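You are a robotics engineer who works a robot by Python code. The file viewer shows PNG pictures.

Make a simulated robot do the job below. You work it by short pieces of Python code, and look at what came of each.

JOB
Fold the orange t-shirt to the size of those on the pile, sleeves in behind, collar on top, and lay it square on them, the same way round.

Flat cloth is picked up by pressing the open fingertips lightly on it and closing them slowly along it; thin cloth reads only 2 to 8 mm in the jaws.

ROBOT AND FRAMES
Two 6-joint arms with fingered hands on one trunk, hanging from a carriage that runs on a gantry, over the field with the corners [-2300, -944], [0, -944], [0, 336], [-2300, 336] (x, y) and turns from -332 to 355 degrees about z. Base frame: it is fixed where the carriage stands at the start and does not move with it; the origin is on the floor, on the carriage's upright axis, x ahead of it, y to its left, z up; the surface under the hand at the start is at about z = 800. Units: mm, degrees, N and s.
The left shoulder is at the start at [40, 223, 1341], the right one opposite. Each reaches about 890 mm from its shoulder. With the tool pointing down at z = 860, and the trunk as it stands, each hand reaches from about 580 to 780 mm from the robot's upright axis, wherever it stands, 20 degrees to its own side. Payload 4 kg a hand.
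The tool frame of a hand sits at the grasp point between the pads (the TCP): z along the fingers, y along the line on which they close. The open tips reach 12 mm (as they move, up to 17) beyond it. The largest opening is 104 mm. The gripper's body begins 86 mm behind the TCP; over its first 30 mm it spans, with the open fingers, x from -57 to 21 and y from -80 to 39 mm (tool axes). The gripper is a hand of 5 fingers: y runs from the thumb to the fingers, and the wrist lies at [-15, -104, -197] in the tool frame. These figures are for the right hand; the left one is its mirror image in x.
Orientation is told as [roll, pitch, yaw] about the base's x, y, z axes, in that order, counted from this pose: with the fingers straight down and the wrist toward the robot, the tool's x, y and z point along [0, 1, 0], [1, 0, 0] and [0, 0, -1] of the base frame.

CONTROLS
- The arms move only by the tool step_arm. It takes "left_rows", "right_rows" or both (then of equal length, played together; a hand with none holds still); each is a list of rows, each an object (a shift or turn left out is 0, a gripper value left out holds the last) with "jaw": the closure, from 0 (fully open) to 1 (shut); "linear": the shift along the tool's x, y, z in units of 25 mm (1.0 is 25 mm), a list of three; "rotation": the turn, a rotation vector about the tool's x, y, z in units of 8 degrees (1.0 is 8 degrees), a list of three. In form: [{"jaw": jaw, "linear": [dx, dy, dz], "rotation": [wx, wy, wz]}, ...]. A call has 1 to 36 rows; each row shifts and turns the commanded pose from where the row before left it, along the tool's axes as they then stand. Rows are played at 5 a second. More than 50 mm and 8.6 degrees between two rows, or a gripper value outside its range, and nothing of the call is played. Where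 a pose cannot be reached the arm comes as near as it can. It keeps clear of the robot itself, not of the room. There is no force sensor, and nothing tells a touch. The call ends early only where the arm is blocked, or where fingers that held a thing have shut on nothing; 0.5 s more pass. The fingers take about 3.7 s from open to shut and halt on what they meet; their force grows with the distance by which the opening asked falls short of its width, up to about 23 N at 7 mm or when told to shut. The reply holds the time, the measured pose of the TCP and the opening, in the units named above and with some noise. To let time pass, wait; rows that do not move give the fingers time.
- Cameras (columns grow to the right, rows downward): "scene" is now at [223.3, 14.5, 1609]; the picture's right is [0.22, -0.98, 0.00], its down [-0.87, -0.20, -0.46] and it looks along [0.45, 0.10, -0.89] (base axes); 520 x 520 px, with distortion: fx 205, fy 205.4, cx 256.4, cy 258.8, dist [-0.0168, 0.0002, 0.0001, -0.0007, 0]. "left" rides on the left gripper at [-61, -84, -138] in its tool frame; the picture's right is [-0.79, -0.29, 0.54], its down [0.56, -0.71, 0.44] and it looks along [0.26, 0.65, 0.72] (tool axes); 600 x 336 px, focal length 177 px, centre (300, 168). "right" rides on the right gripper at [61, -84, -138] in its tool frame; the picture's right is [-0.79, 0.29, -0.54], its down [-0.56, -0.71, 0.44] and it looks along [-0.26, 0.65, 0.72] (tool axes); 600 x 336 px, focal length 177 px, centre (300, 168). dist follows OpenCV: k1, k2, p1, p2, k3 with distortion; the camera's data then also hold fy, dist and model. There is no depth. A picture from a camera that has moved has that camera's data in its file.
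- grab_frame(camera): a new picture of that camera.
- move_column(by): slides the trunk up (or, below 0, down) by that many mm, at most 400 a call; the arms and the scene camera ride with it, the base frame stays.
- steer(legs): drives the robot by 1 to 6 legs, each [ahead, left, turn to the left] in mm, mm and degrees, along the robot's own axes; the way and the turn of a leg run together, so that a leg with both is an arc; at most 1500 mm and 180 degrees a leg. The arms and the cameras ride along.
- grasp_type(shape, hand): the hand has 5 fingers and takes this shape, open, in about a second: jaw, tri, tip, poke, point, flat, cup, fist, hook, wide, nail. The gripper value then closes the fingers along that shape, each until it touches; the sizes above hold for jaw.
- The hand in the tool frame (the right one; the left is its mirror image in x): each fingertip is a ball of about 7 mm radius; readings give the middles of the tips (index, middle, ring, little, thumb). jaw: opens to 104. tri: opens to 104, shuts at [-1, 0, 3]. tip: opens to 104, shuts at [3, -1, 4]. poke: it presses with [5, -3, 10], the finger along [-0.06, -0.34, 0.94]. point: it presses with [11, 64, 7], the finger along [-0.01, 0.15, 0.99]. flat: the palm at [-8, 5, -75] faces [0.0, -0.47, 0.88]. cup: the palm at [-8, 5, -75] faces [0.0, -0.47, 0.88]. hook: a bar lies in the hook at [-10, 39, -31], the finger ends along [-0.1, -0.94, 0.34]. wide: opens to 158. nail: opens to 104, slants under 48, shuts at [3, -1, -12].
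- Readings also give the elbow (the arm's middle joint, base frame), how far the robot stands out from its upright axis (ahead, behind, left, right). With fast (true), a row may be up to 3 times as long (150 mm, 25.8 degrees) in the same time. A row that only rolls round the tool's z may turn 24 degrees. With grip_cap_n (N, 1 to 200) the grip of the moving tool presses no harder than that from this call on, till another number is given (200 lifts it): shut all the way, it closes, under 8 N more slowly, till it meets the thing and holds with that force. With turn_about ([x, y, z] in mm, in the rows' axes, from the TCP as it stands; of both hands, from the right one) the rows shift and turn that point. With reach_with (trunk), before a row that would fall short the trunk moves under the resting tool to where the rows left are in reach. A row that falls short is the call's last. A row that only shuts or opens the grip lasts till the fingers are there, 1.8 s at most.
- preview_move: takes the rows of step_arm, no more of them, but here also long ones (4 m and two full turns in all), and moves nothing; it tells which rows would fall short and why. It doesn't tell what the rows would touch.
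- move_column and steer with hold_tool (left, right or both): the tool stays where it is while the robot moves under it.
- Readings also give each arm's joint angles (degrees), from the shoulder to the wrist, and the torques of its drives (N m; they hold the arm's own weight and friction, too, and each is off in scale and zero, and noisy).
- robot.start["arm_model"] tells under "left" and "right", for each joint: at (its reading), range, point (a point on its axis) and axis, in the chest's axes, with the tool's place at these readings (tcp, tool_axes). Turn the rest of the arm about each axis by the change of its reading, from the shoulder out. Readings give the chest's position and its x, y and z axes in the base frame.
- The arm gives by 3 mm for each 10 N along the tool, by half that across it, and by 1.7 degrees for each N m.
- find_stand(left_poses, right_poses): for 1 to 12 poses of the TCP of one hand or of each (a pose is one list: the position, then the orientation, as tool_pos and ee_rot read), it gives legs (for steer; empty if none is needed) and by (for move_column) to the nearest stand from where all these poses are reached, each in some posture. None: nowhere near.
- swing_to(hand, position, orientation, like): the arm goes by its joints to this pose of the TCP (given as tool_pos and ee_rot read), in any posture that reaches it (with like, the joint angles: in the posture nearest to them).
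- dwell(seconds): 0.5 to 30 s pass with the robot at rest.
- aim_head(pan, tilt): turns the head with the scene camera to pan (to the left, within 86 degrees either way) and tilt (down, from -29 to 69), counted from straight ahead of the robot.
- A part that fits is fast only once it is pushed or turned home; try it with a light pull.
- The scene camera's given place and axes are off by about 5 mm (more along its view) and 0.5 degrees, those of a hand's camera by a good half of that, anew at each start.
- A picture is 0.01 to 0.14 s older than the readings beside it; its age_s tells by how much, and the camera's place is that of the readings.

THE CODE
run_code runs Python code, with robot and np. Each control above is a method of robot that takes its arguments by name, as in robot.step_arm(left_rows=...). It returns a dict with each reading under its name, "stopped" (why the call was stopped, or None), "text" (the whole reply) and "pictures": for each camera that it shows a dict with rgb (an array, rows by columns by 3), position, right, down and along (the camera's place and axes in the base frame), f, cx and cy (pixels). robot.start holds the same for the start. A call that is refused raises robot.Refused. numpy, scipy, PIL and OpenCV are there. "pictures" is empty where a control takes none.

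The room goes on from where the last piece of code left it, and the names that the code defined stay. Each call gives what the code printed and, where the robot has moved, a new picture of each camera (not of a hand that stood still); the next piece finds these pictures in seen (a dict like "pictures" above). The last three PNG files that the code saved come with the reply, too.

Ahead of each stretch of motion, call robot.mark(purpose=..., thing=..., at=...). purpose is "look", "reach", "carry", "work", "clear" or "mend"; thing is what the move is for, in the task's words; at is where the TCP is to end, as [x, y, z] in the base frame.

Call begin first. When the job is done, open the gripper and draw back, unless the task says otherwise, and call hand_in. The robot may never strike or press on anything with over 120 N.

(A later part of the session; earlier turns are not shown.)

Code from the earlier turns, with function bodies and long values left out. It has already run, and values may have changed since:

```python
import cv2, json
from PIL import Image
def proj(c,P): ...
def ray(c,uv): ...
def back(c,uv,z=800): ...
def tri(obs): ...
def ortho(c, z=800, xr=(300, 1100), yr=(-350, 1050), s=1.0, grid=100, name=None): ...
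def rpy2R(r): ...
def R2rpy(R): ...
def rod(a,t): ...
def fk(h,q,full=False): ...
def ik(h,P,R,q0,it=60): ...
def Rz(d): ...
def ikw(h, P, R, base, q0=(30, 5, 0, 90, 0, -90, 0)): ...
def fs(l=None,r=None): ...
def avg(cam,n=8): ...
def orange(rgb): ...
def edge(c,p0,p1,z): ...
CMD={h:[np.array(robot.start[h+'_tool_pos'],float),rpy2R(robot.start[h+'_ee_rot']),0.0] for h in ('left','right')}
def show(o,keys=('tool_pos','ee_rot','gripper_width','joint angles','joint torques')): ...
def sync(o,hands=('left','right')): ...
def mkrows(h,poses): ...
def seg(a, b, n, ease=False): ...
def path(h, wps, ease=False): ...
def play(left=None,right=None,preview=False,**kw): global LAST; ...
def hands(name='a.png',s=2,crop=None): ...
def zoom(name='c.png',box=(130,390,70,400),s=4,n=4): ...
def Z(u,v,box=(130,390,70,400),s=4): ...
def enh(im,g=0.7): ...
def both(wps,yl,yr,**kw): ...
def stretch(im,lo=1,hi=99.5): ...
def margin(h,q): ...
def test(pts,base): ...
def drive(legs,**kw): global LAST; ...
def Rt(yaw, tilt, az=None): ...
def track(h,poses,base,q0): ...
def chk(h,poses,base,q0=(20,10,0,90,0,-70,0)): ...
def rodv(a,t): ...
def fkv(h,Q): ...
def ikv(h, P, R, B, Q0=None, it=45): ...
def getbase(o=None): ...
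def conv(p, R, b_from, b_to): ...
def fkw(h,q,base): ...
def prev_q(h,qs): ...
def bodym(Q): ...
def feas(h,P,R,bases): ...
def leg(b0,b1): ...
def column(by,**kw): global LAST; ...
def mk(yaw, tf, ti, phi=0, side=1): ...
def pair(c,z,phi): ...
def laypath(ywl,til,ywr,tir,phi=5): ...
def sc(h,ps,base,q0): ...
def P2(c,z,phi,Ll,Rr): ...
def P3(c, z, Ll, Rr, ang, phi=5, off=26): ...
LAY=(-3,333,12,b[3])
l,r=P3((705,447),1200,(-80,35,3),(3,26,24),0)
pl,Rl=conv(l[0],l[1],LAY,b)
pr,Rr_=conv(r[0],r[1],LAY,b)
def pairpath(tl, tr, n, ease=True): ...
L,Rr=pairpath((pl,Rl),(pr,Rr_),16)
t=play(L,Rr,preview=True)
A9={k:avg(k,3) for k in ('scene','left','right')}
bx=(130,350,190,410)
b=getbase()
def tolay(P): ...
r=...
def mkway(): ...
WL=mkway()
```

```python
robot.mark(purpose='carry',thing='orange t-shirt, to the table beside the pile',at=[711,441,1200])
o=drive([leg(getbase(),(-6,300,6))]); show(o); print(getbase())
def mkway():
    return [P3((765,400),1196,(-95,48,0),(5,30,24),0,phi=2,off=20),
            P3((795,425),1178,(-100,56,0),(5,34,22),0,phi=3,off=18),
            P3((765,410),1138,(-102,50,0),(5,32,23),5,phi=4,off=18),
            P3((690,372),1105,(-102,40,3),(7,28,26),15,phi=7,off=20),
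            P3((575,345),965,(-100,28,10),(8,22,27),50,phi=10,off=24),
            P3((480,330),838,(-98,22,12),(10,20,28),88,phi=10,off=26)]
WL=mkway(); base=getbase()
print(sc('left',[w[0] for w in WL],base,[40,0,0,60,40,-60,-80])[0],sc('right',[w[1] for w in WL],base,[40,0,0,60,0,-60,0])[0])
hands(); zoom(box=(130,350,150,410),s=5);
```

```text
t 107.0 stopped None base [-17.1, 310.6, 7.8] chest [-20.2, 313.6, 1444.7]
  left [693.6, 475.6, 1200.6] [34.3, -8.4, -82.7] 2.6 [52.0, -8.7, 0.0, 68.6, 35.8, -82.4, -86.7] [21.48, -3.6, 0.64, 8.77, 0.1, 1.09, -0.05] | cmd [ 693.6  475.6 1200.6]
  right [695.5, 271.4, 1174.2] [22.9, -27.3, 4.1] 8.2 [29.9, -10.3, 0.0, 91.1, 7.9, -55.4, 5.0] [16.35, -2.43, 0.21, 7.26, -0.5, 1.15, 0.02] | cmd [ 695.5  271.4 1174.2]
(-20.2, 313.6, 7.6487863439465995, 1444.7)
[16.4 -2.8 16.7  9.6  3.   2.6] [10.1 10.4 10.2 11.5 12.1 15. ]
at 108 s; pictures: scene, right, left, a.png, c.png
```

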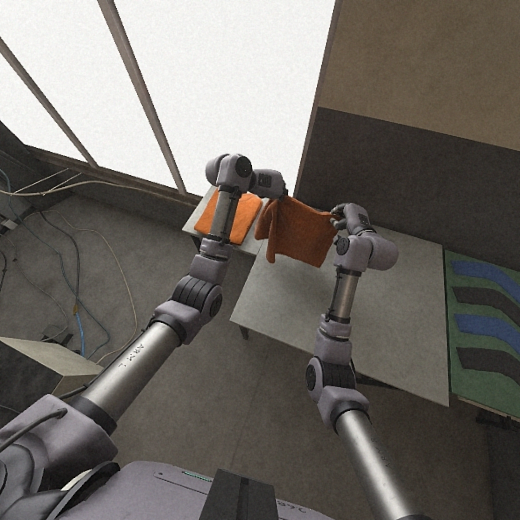

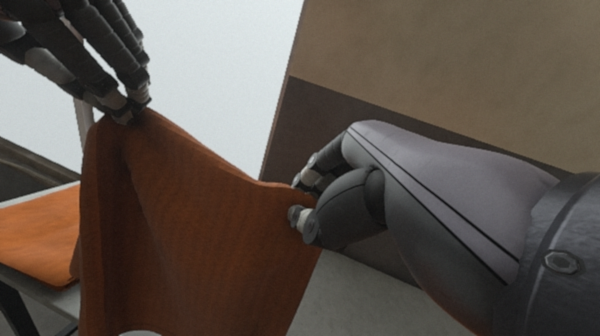

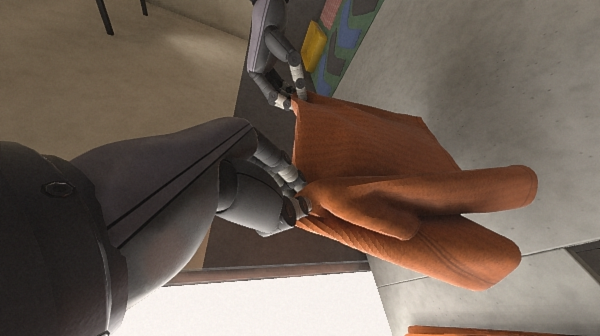

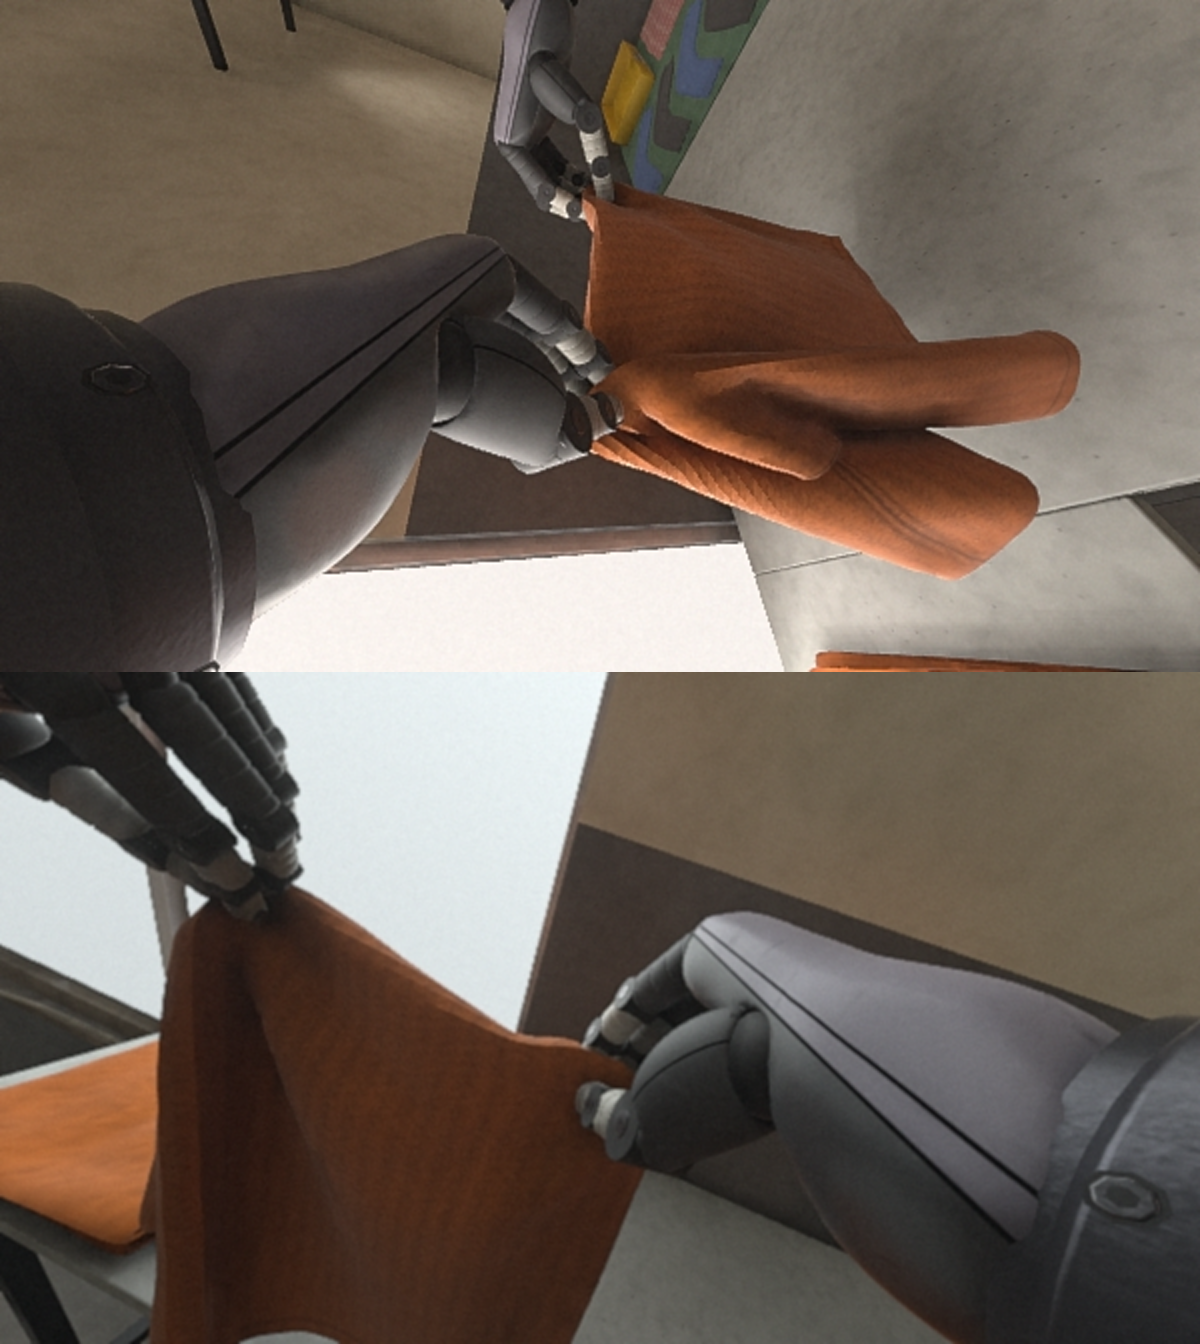

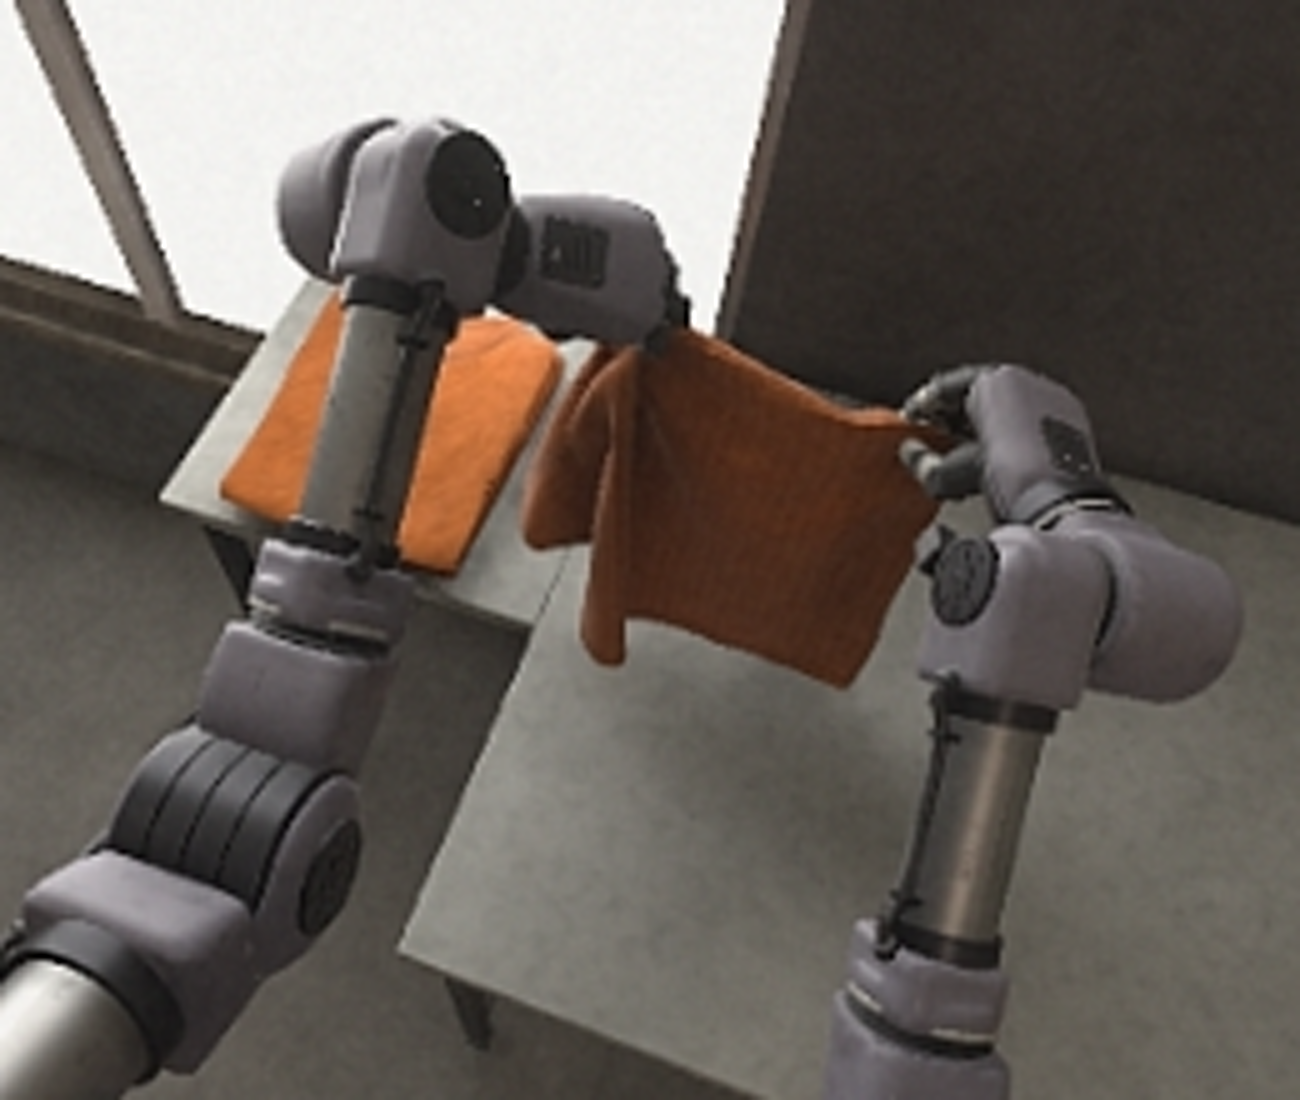

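```python
def chain(ws,ns):
    L=[];R=[];cl=tuple(CMD['left']);cr=tuple(CMD['right'])
    for (l,r),n in zip(ws,ns):
        a=(l[0],l[1],cl[2]);b=(r[0],r[1],cr[2]); L+=seg(cl,a,n);R+=seg(cr,b,n);cl,cr=a,b
    return L,R
ws=[P3((783,422),1180,(-100,54,0),(5,34,22),0,phi=3,off=18),
    P3((760,410),1142,(-101,50,0),(5,32,23),5,phi=4,off=18),
    P3((685,374),1110,(-101,41,4),(7,28,25),15,phi=7,off=20),
    P3((620,358),1040,(-99,34,9),(8,25,26),35,phi=9,off=22)]
L,Rr=chain(ws,(4,1,2,3))
for rows in (mkrows('left',L),mkrows('right',Rr)): print([(round(np.linalg.norm(r['linear'])*25),round(np.linalg.norm(r['rotation'])*8,1)) for r in rows])
t=play(L,Rr,preview=True); print(t[:300])
if t.startswith('every'):
    robot.mark(purpose='work',thing='orange t-shirt, lay it down folded in half, collar on top',at=[462,433,838])
    o=play(L,Rr); show(o)
    hands(); zoom(box=(130,350,150,410),s=5);
```

```text
[(25, np.float64(6.8)), (25, np.float64(6.8)), (25, np.float64(6.8)), (25, np.float64(6.8)), (47, np.float64(4.1)), (47, np.float64(4.7)), (47, np.float64(4.7)), (33, np.float64(3.0)), (33, np.float64(3.0)), (33, np.float64(3.0))]
[(26, np.float64(2.4)), (26, np.float64(2.4)), (26, np.float64(2.4)), (26, np.float64(2.4)), (44, np.float64(2.7)), (41, np.float64(3.2)), (41, np.float64(3.2)), (30, np.float64(1.4)), (30, np.float64(1.4)), (30, np.float64(1.4))]
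every row is in reach
left fingertips at the last pose, as now bent (base frame): [[600.0, 448.0, 1033.0], [614.0, 450.0, 1042.0], [625.0, 457.0, 1055.0], [633.0, 457.0, 1075.0], [603.0, 464.0, 1038.0]]
right fingertips at the last pose, as now bent (base frame): [[658.0, 268.0, 1027.0], [666.0, 253
t 112.6 stopped None base [-17.1, 310.9, 7.8] chest [-19.9, 314.0, 1444.8]
  left [603.7, 462.4, 1040.0] [35.0, -2.2, -93.4] 2.6 [31.5, -9.9, 0.0, 77.9, 35.1, -82.8, -105.1] [18.18, -4.47, 0.49, 8.24, 0.25, 0.82, -0.16] | cmd [ 603.6  461.7 1040. ]
  right [649.1, 256.8, 1021.9] [22.6, -28.3, 17.0] 8.2 [18.9, -1.2, 0.0, 83.7, 38.7, -44.0, -20.8] [14.13, -0.42, 0.26, 7.46, -0.16, 0.77, 0.01] | cmd [ 648.9  256.3 1022. ]
at 114 s; pictures: scene, right, left, a.png, c.png
```

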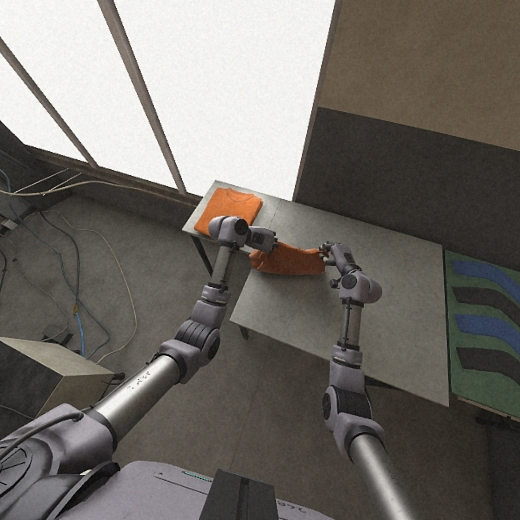

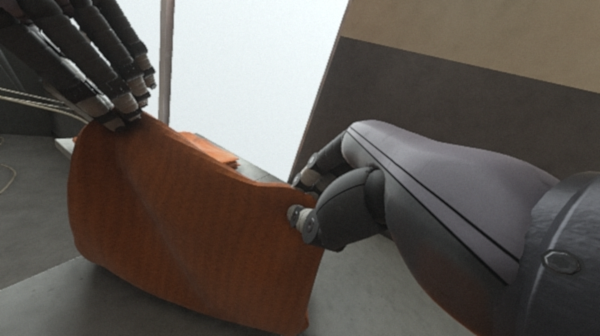

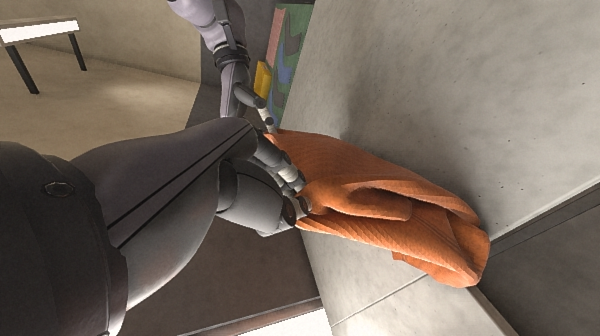

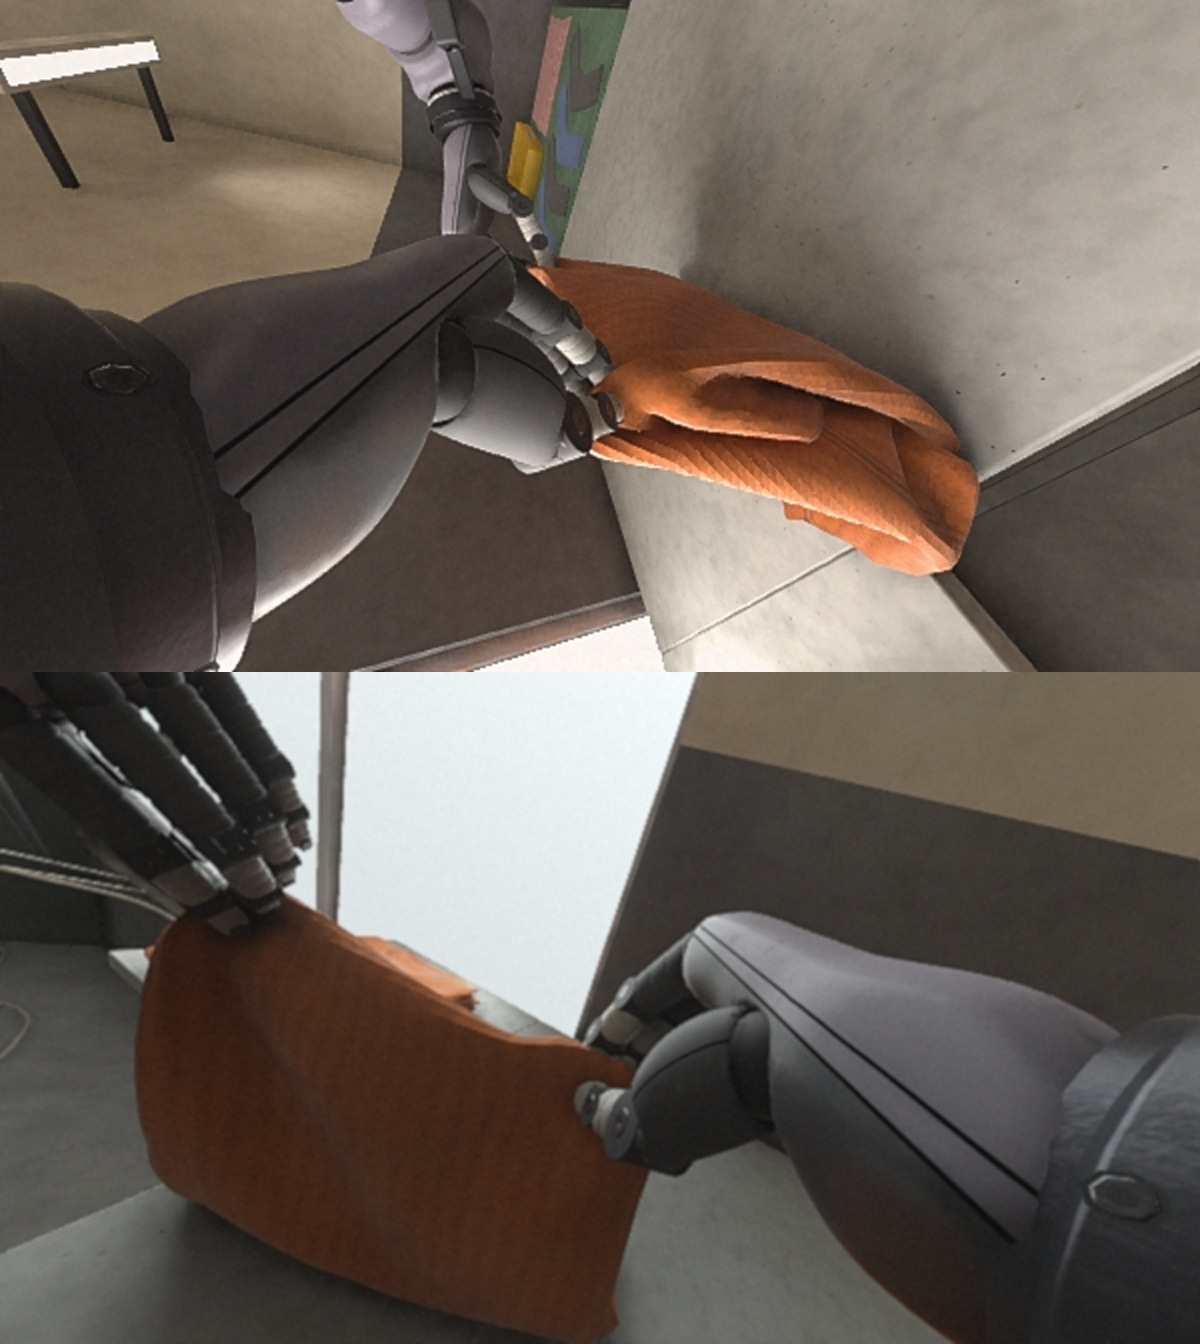

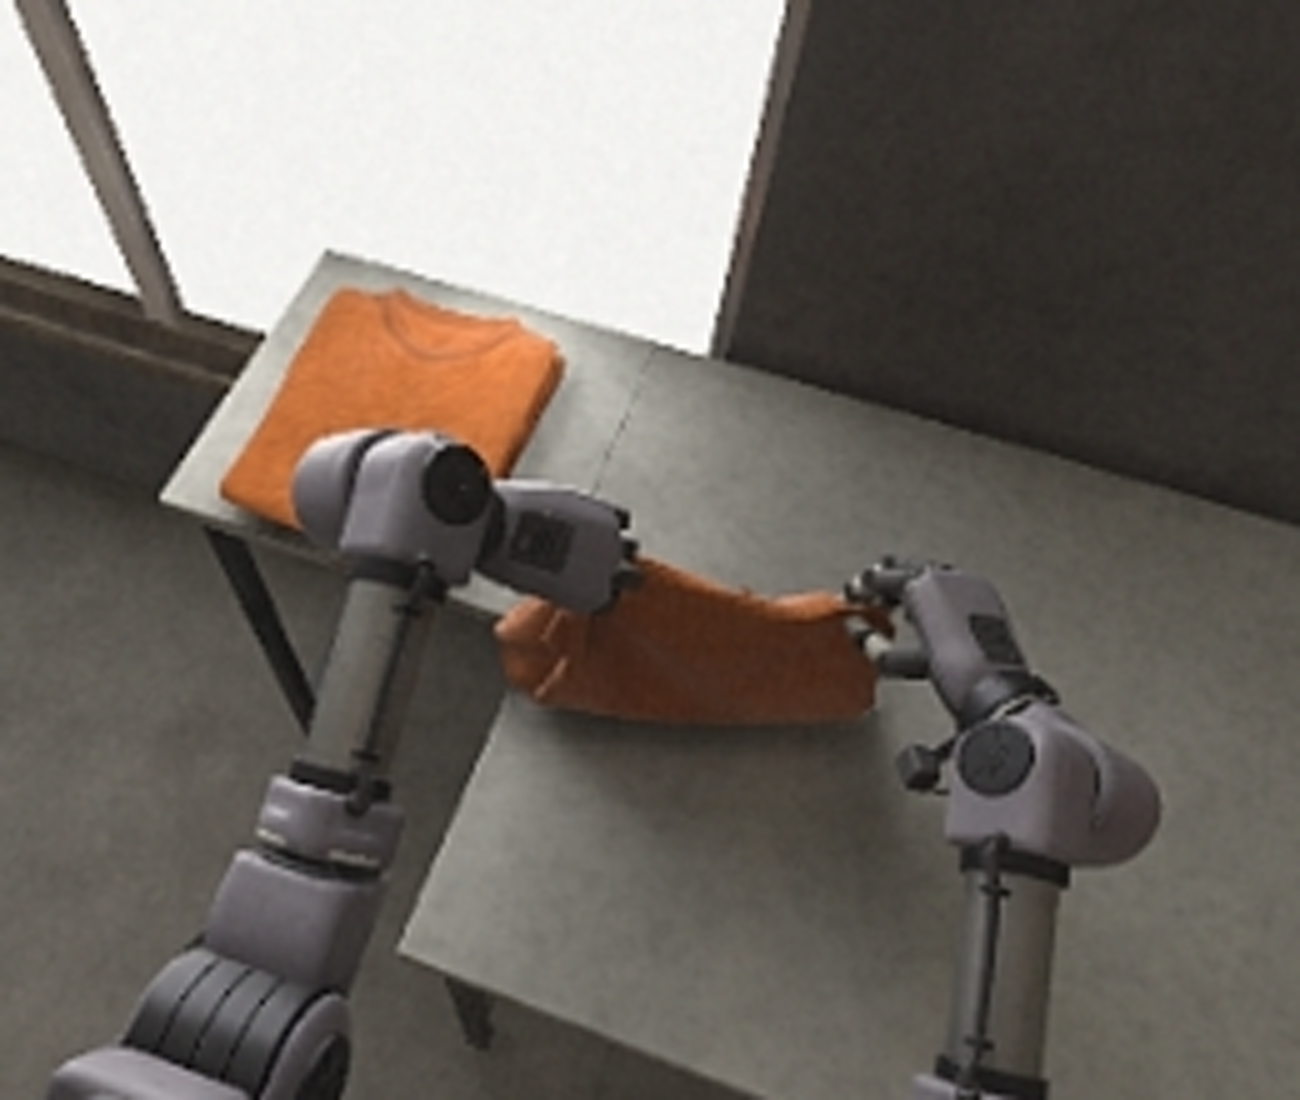

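```python
ws=[P3((535,338),955,(-98,28,14),(8,22,27),55,phi=12,off=24),
    P3((445,316),850,(-97,22,18),(8,20,28),85,phi=13,off=26)]
base=getbase()
print(sc('left',[w[0] for w in ws],base,[40,0,0,60,40,-60,-80])[0],sc('right',[w[1] for w in ws],base,[40,0,0,60,0,-60,0])[0])
L,Rr=chain(ws,(5,7))
t=play(L,Rr,preview=True); print(t[:500])
if t.startswith('every'):
    o=play(L,Rr); show(o)
    hands(); c=avg('scene',4); ortho(c,z=825,xr=(330,1100),yr=(100,980),s=1.2,grid=50,name='b.png');
```

```text
[1.5 2.9] [13.2 16.6]
every row is in reach
left fingertips at the last pose, as now bent (base frame): [[417.0, 403.0, 846.0], [433.0, 408.0, 853.0], [446.0, 417.0, 862.0], [457.0, 420.0, 880.0], [421.0, 420.0, 848.0]]
right fingertips at the last pose, as now bent (base frame): [[503.0, 232.0, 853.0], [511.0, 218.0, 846.0], [514.0, 202.0, 840.0], [519.0, 180.0, 843.0], [491.0, 219.0, 846.0]]
t 116.4 stopped None base [-17.1, 310.9, 7.8] chest [-19.9, 314.0, 1444.8]
  left [422.1, 418.8, 850.1] [24.8, -13.8, -90.6] 2.6 [5.3, -8.0, 0.0, 80.6, 47.6, -73.8, -113.2] [10.86, -3.89, 0.64, 7.17, 0.49, 0.27, -0.1] | cmd [421.4 418.3 850. ]
  right [493.9, 219.7, 848.1] [25.3, -23.8, 20.6] 8.2 [-0.1, 5.7, 0.0, 79.8, 68.1, -37.2, -48.1] [8.78, 1.6, 0.18, 6.98, 0.08, 0.12, 0.07] | cmd [493.9 219.5 847.7]
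at 117 s; pictures: scene, right, left, a.png, b.png
```

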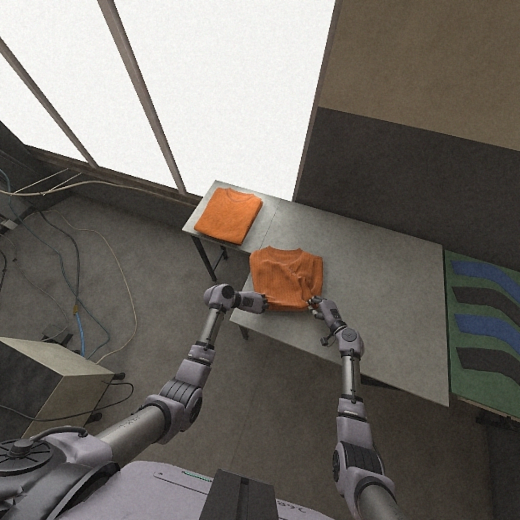

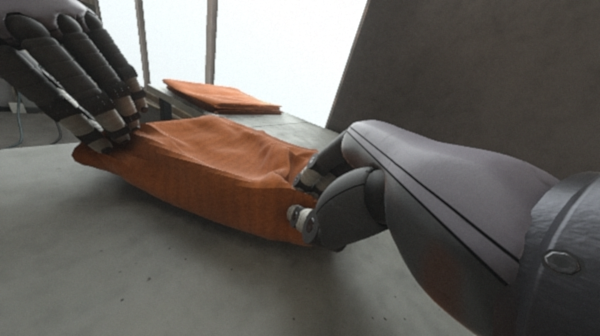

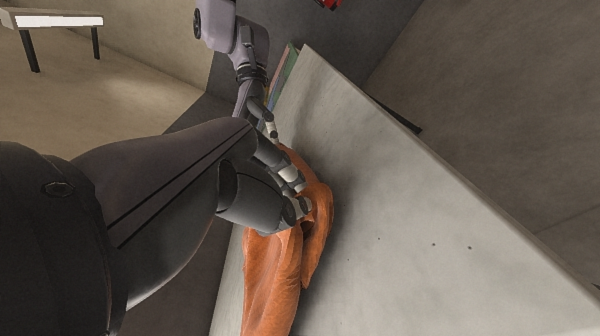

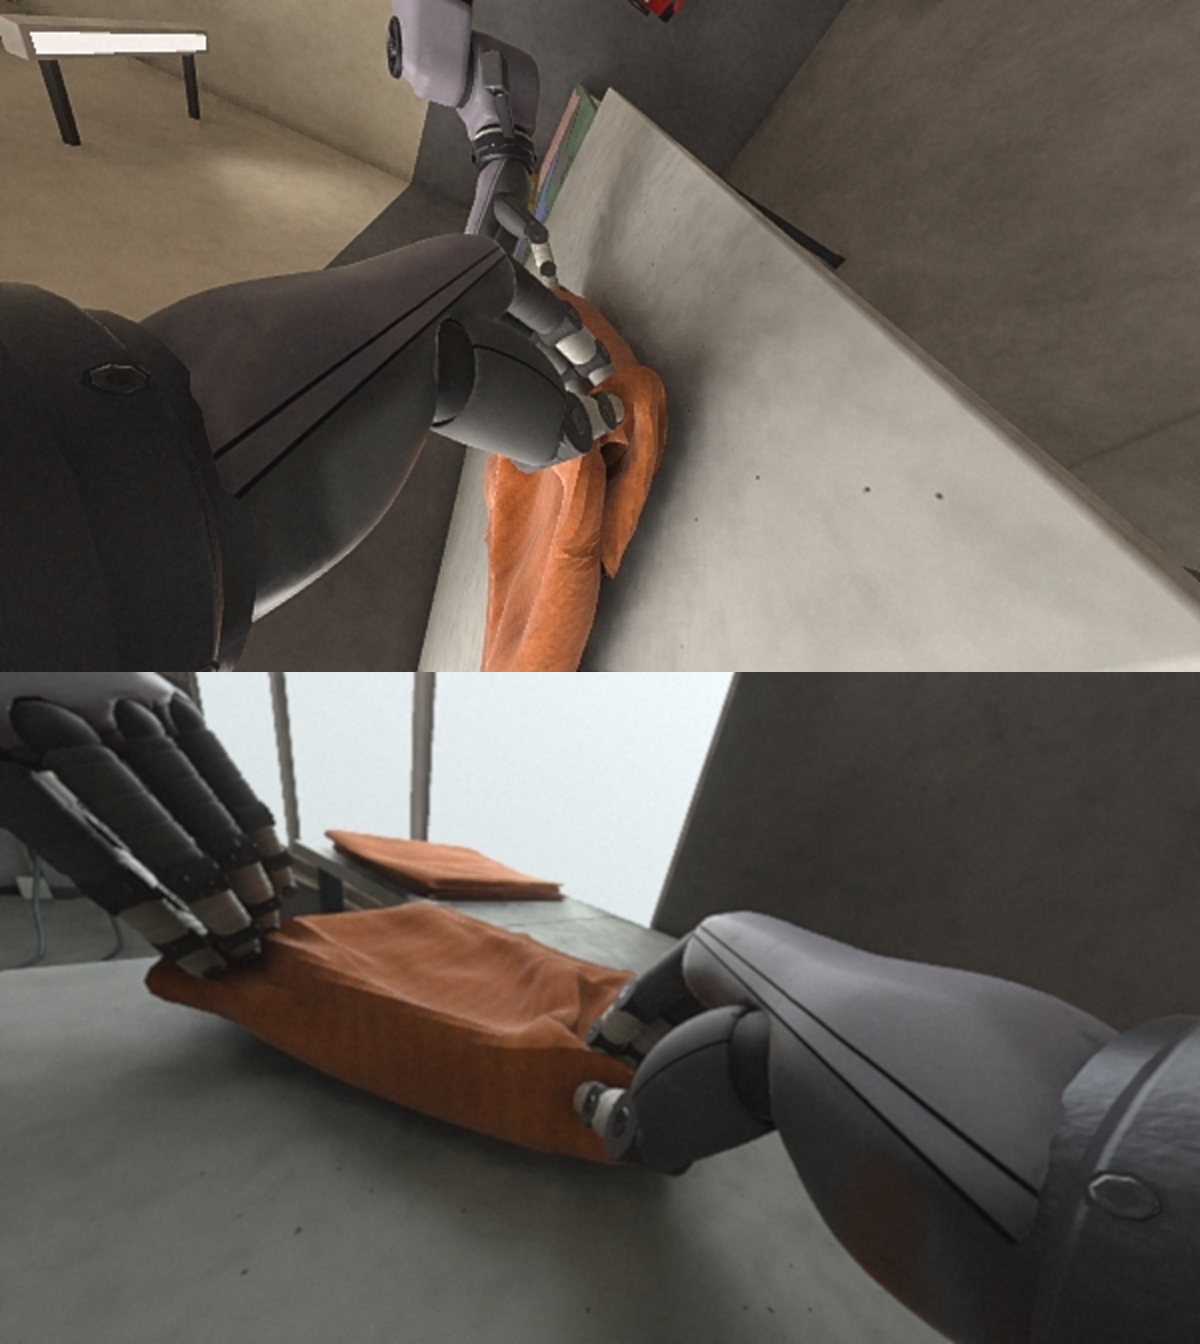

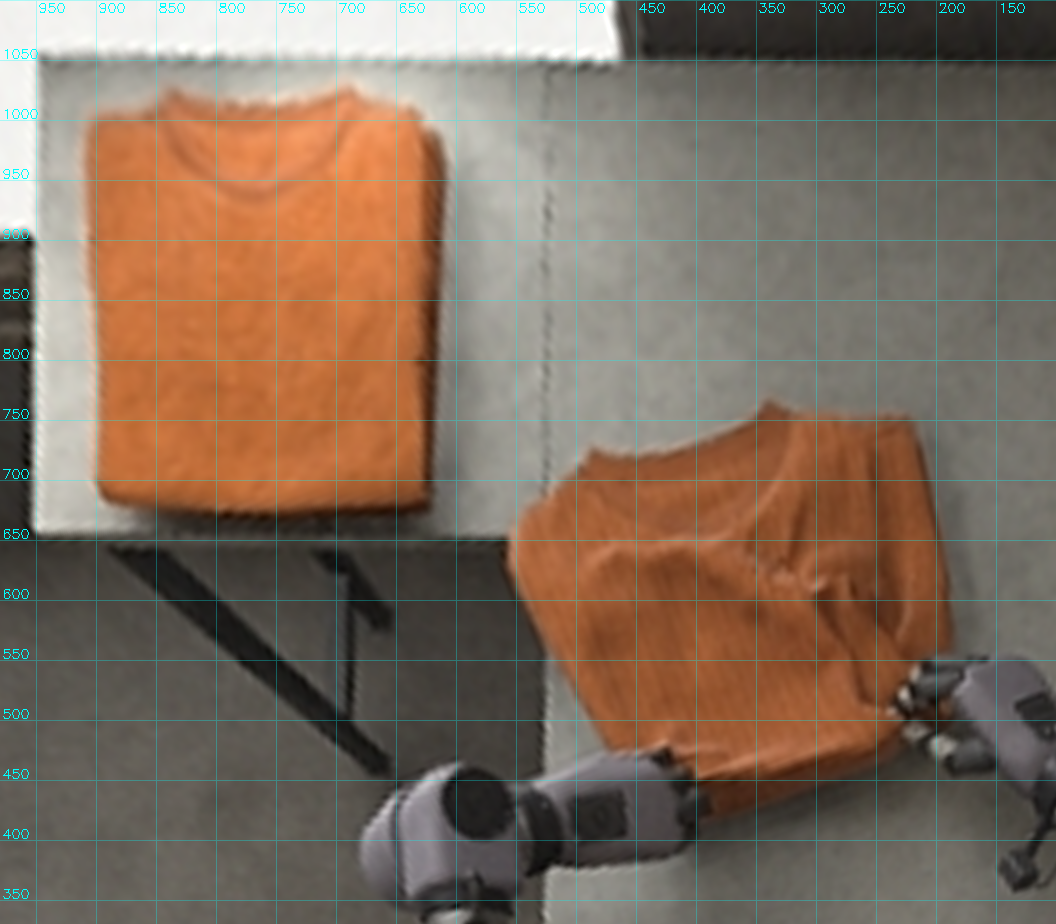

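```python
A10={k:avg(k,12) for k in ('scene','left','right')}
Image.fromarray(stretch(cv2.resize(A10['scene']['rgb'][235:325,238:338],None,fx=11,fy=11,interpolation=cv2.INTER_CUBIC))).save('a.png')
Image.fromarray(enh(cv2.resize(A10['right']['rgb'][90:260,60:360],None,fx=4.5,fy=4.5,interpolation=cv2.INTER_CUBIC),0.8)).save('b.png')
Image.fromarray(enh(np.rot90(cv2.resize(A10['left']['rgb'][120:336,220:360],None,fx=5.5,fy=5.5,interpolation=cv2.INTER_CUBIC),-1),0.9)).save('c.png')
```

```text
at 117 s; pictures: a.png, b.png, c.png
```

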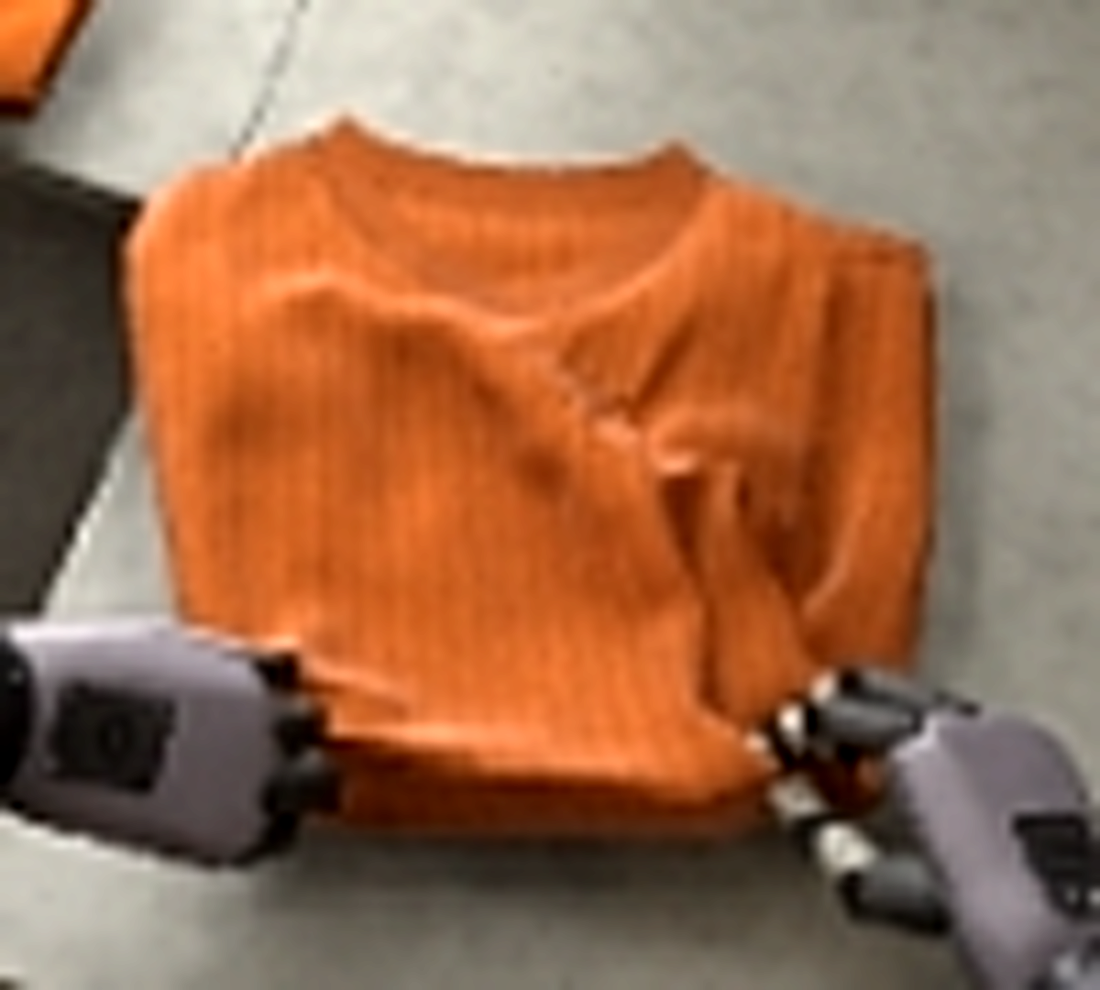

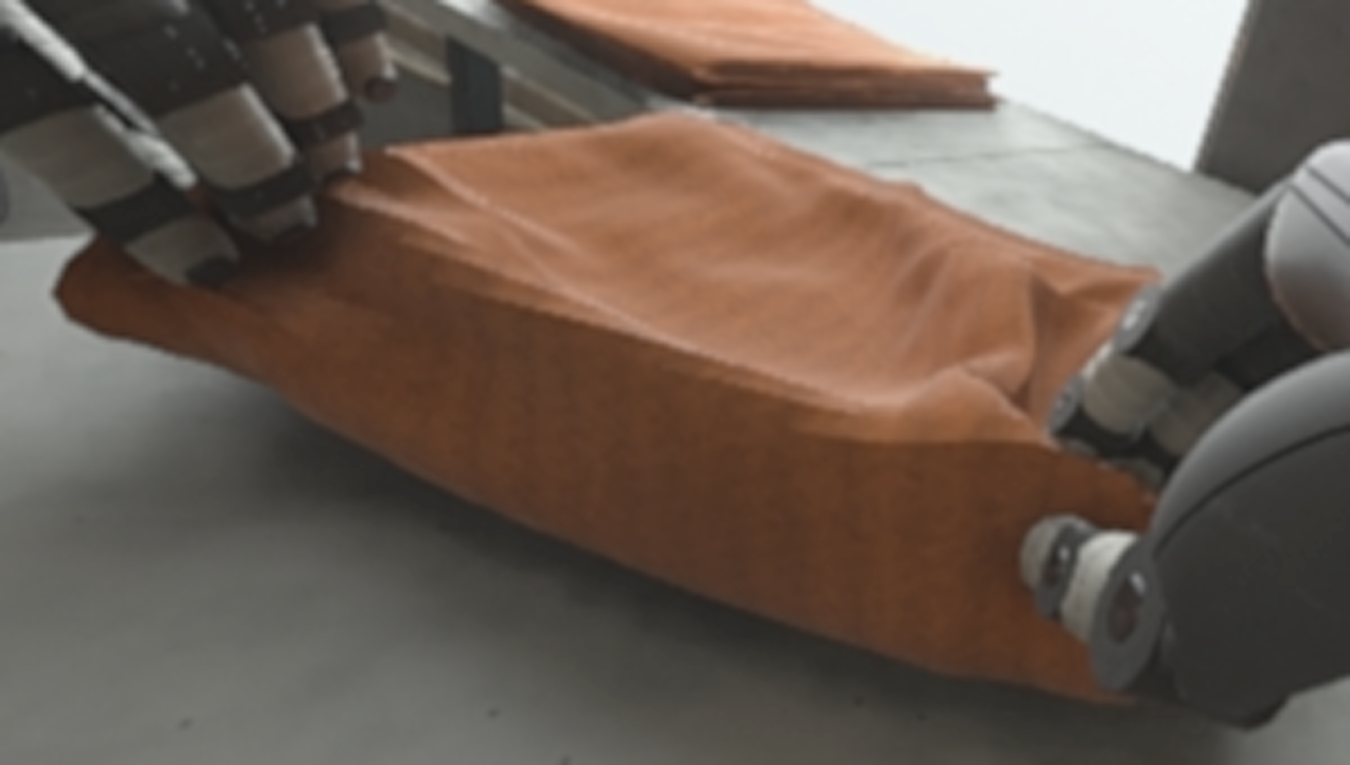

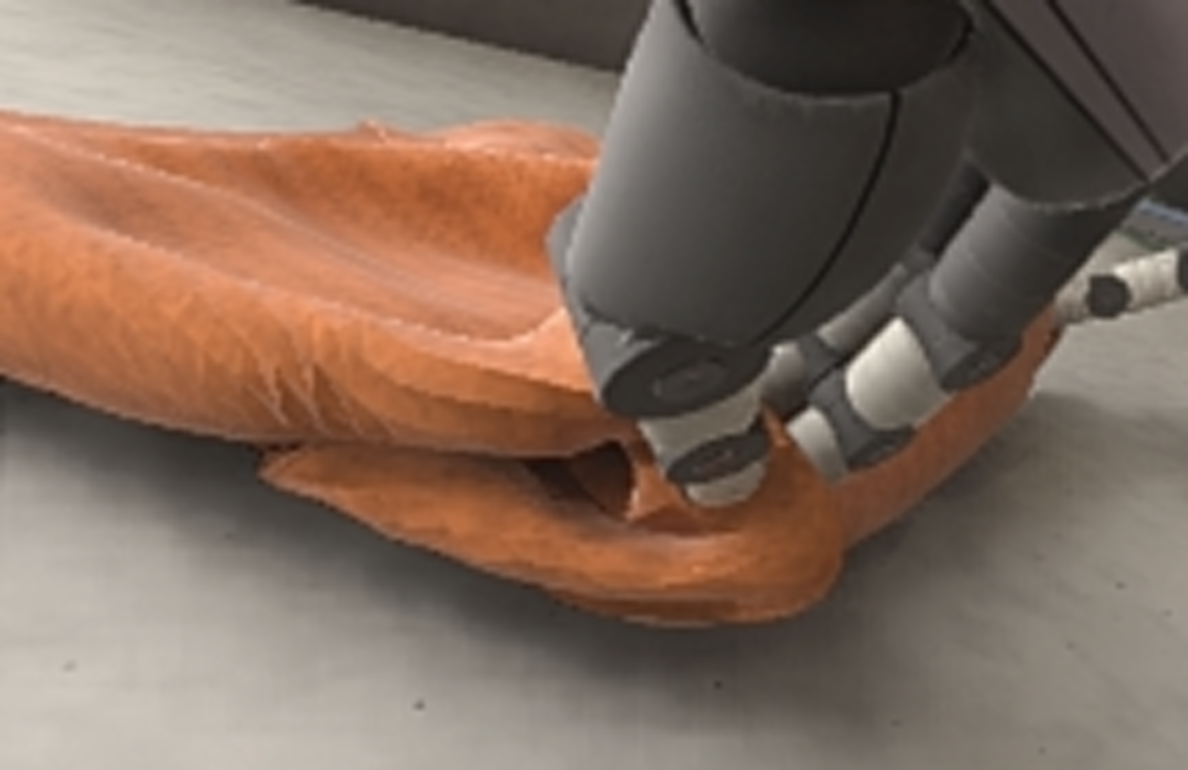

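```python
ws=[P3((408,306),838,(-97,20,20),(8,18,24),90,phi=12,off=22)]
base=getbase()
print(sc('left',[w[0] for w in ws],base,[40,0,0,60,40,-60,-80])[0],sc('right',[w[1] for w in ws],base,[40,0,0,60,0,-60,0])[0])
L,Rr=chain(ws,(5,))
t=play(L,Rr,preview=True); print(t[:500])
def top(name='b.png',z=830,xr=(330,1100),yr=(100,980),s=1.2,n=8):
    c=avg('scene',n); ortho(c,z=z,xr=xr,yr=yr,s=s,grid=50,name=name); return c
if t.startswith('every'):
    o=play(L,Rr); show(o)
    hands(); c=top(xr=(330,830),yr=(120,620),s=2);
```

```text
[3.3] [14.8]
every row is in reach
left fingertips at the last pose, as now bent (base frame): [[382.0, 393.0, 835.0], [397.0, 398.0, 841.0], [410.0, 407.0, 849.0], [422.0, 411.0, 867.0], [385.0, 410.0, 836.0]]
right fingertips at the last pose, as now bent (base frame): [[461.0, 220.0, 842.0], [468.0, 206.0, 836.0], [470.0, 190.0, 831.0], [475.0, 168.0, 836.0], [448.0, 207.0, 837.0]]
t 118.1 stopped None base [-17.1, 310.9, 7.8] chest [-19.9, 314.0, 1444.8]
  left [386.3, 409.3, 837.7] [23.3, -16.1, -91.9] 2.6 [1.4, -7.6, 0.0, 82.3, 50.4, -75.3, -114.9] [10.07, -4.57, 0.5, 7.26, 0.58, 0.13, -0.01] | cmd [386.2 408.7 838. ]
  right [451.2, 208.4, 838.8] [21.5, -21.0, 19.7] 8.2 [-7.9, 3.7, 0.0, 87.9, 57.3, -34.9, -41.5] [6.58, 0.54, 0.26, 6.48, -0.02, 0.35, 0.0] | cmd [451.3 207.9 838. ]
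at 118 s; pictures: scene, right, left, a.png, b.png
```

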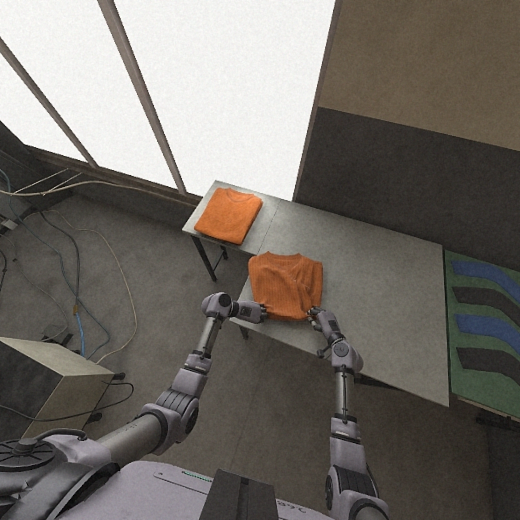

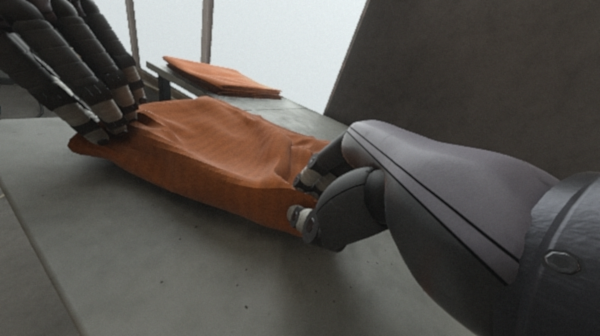

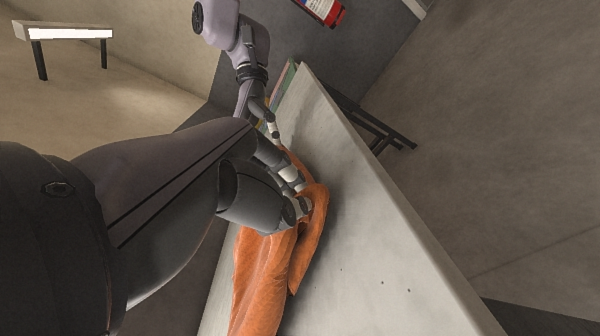

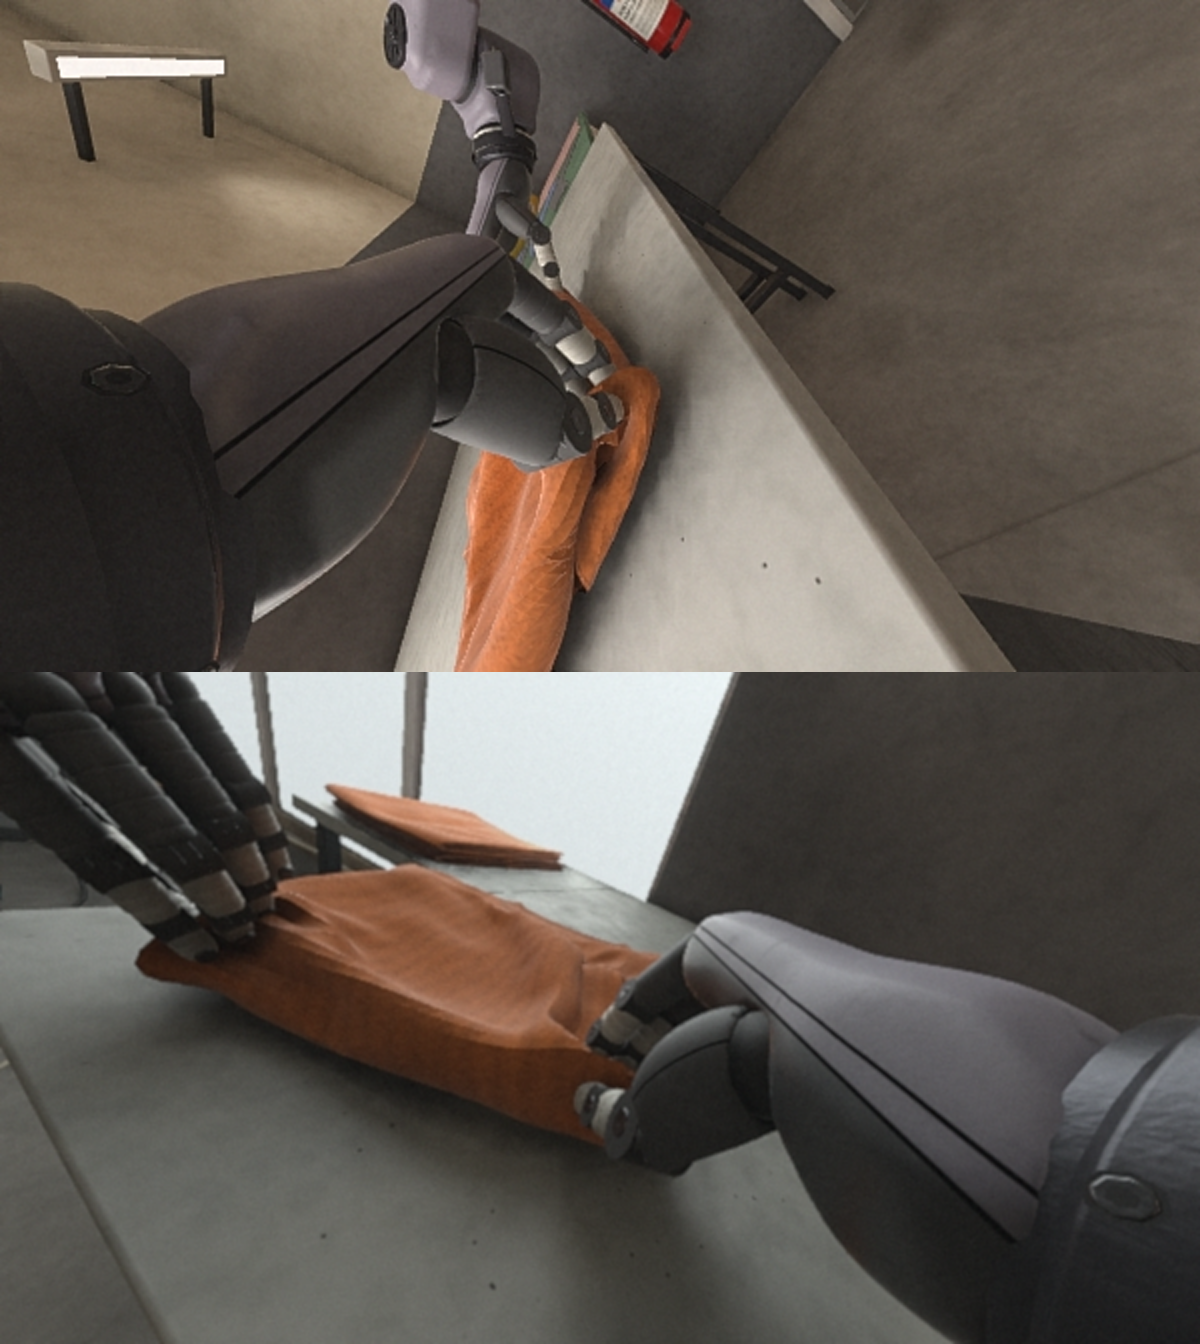

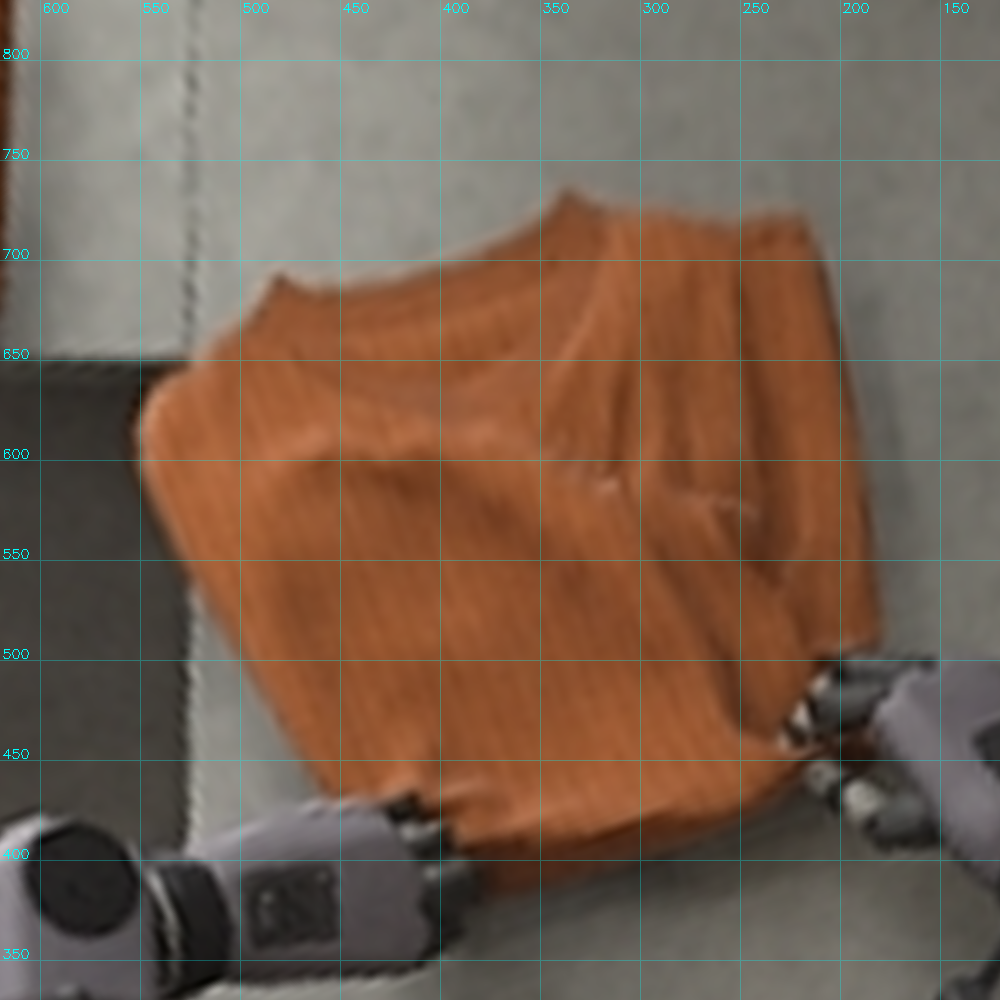

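```python
l=CMD['left']; r=CMD['right']
Rr=path('right',[([412,202,836],Rz(-10)@r[1],None,6)]); L=path('left',[([388,408,837],Rz(-3)@l[1],None,6)])
t=play(L,Rr,preview=True); print(t[:300])
if t.startswith('every'):
    robot.mark(purpose='mend',thing='orange t-shirt, swing it straight on the table',at=[412,202,836])
    o=play(L,Rr); show(o)
    hands(); c=top(xr=(330,830),yr=(120,620),s=2);
```

```text
every row is in reach
left fingertips at the last pose, as now bent (base frame): [[383.0, 393.0, 834.0], [398.0, 396.0, 840.0], [412.0, 405.0, 848.0], [424.0, 408.0, 866.0], [387.0, 410.0, 835.0]]
right fingertips at the last pose, as now bent (base frame): [[423.0, 212.0, 840.0], [428.0, 197.0, 83
t 119.8 stopped None base [-17.1, 310.9, 7.8] chest [-19.9, 314.0, 1444.8]
  left [388.3, 408.5, 837.2] [23.0, -16.3, -94.8] 2.6 [3.4, -7.3, 0.0, 80.0, 50.8, -77.6, -116.4] [10.61, -3.7, 0.5, 7.26, 0.56, 0.23, -0.04] | cmd [388. 408. 837.]
  right [412.6, 203.2, 836.8] [21.5, -21.2, 9.7] 8.2 [-16.7, -0.8, 0.0, 94.3, 47.4, -25.7, -33.0] [3.87, 0.24, 0.3, 6.62, -0.31, 0.43, 0.05] | cmd [412. 202. 836.]
at 120 s; pictures: scene, right, a.png, b.png
```

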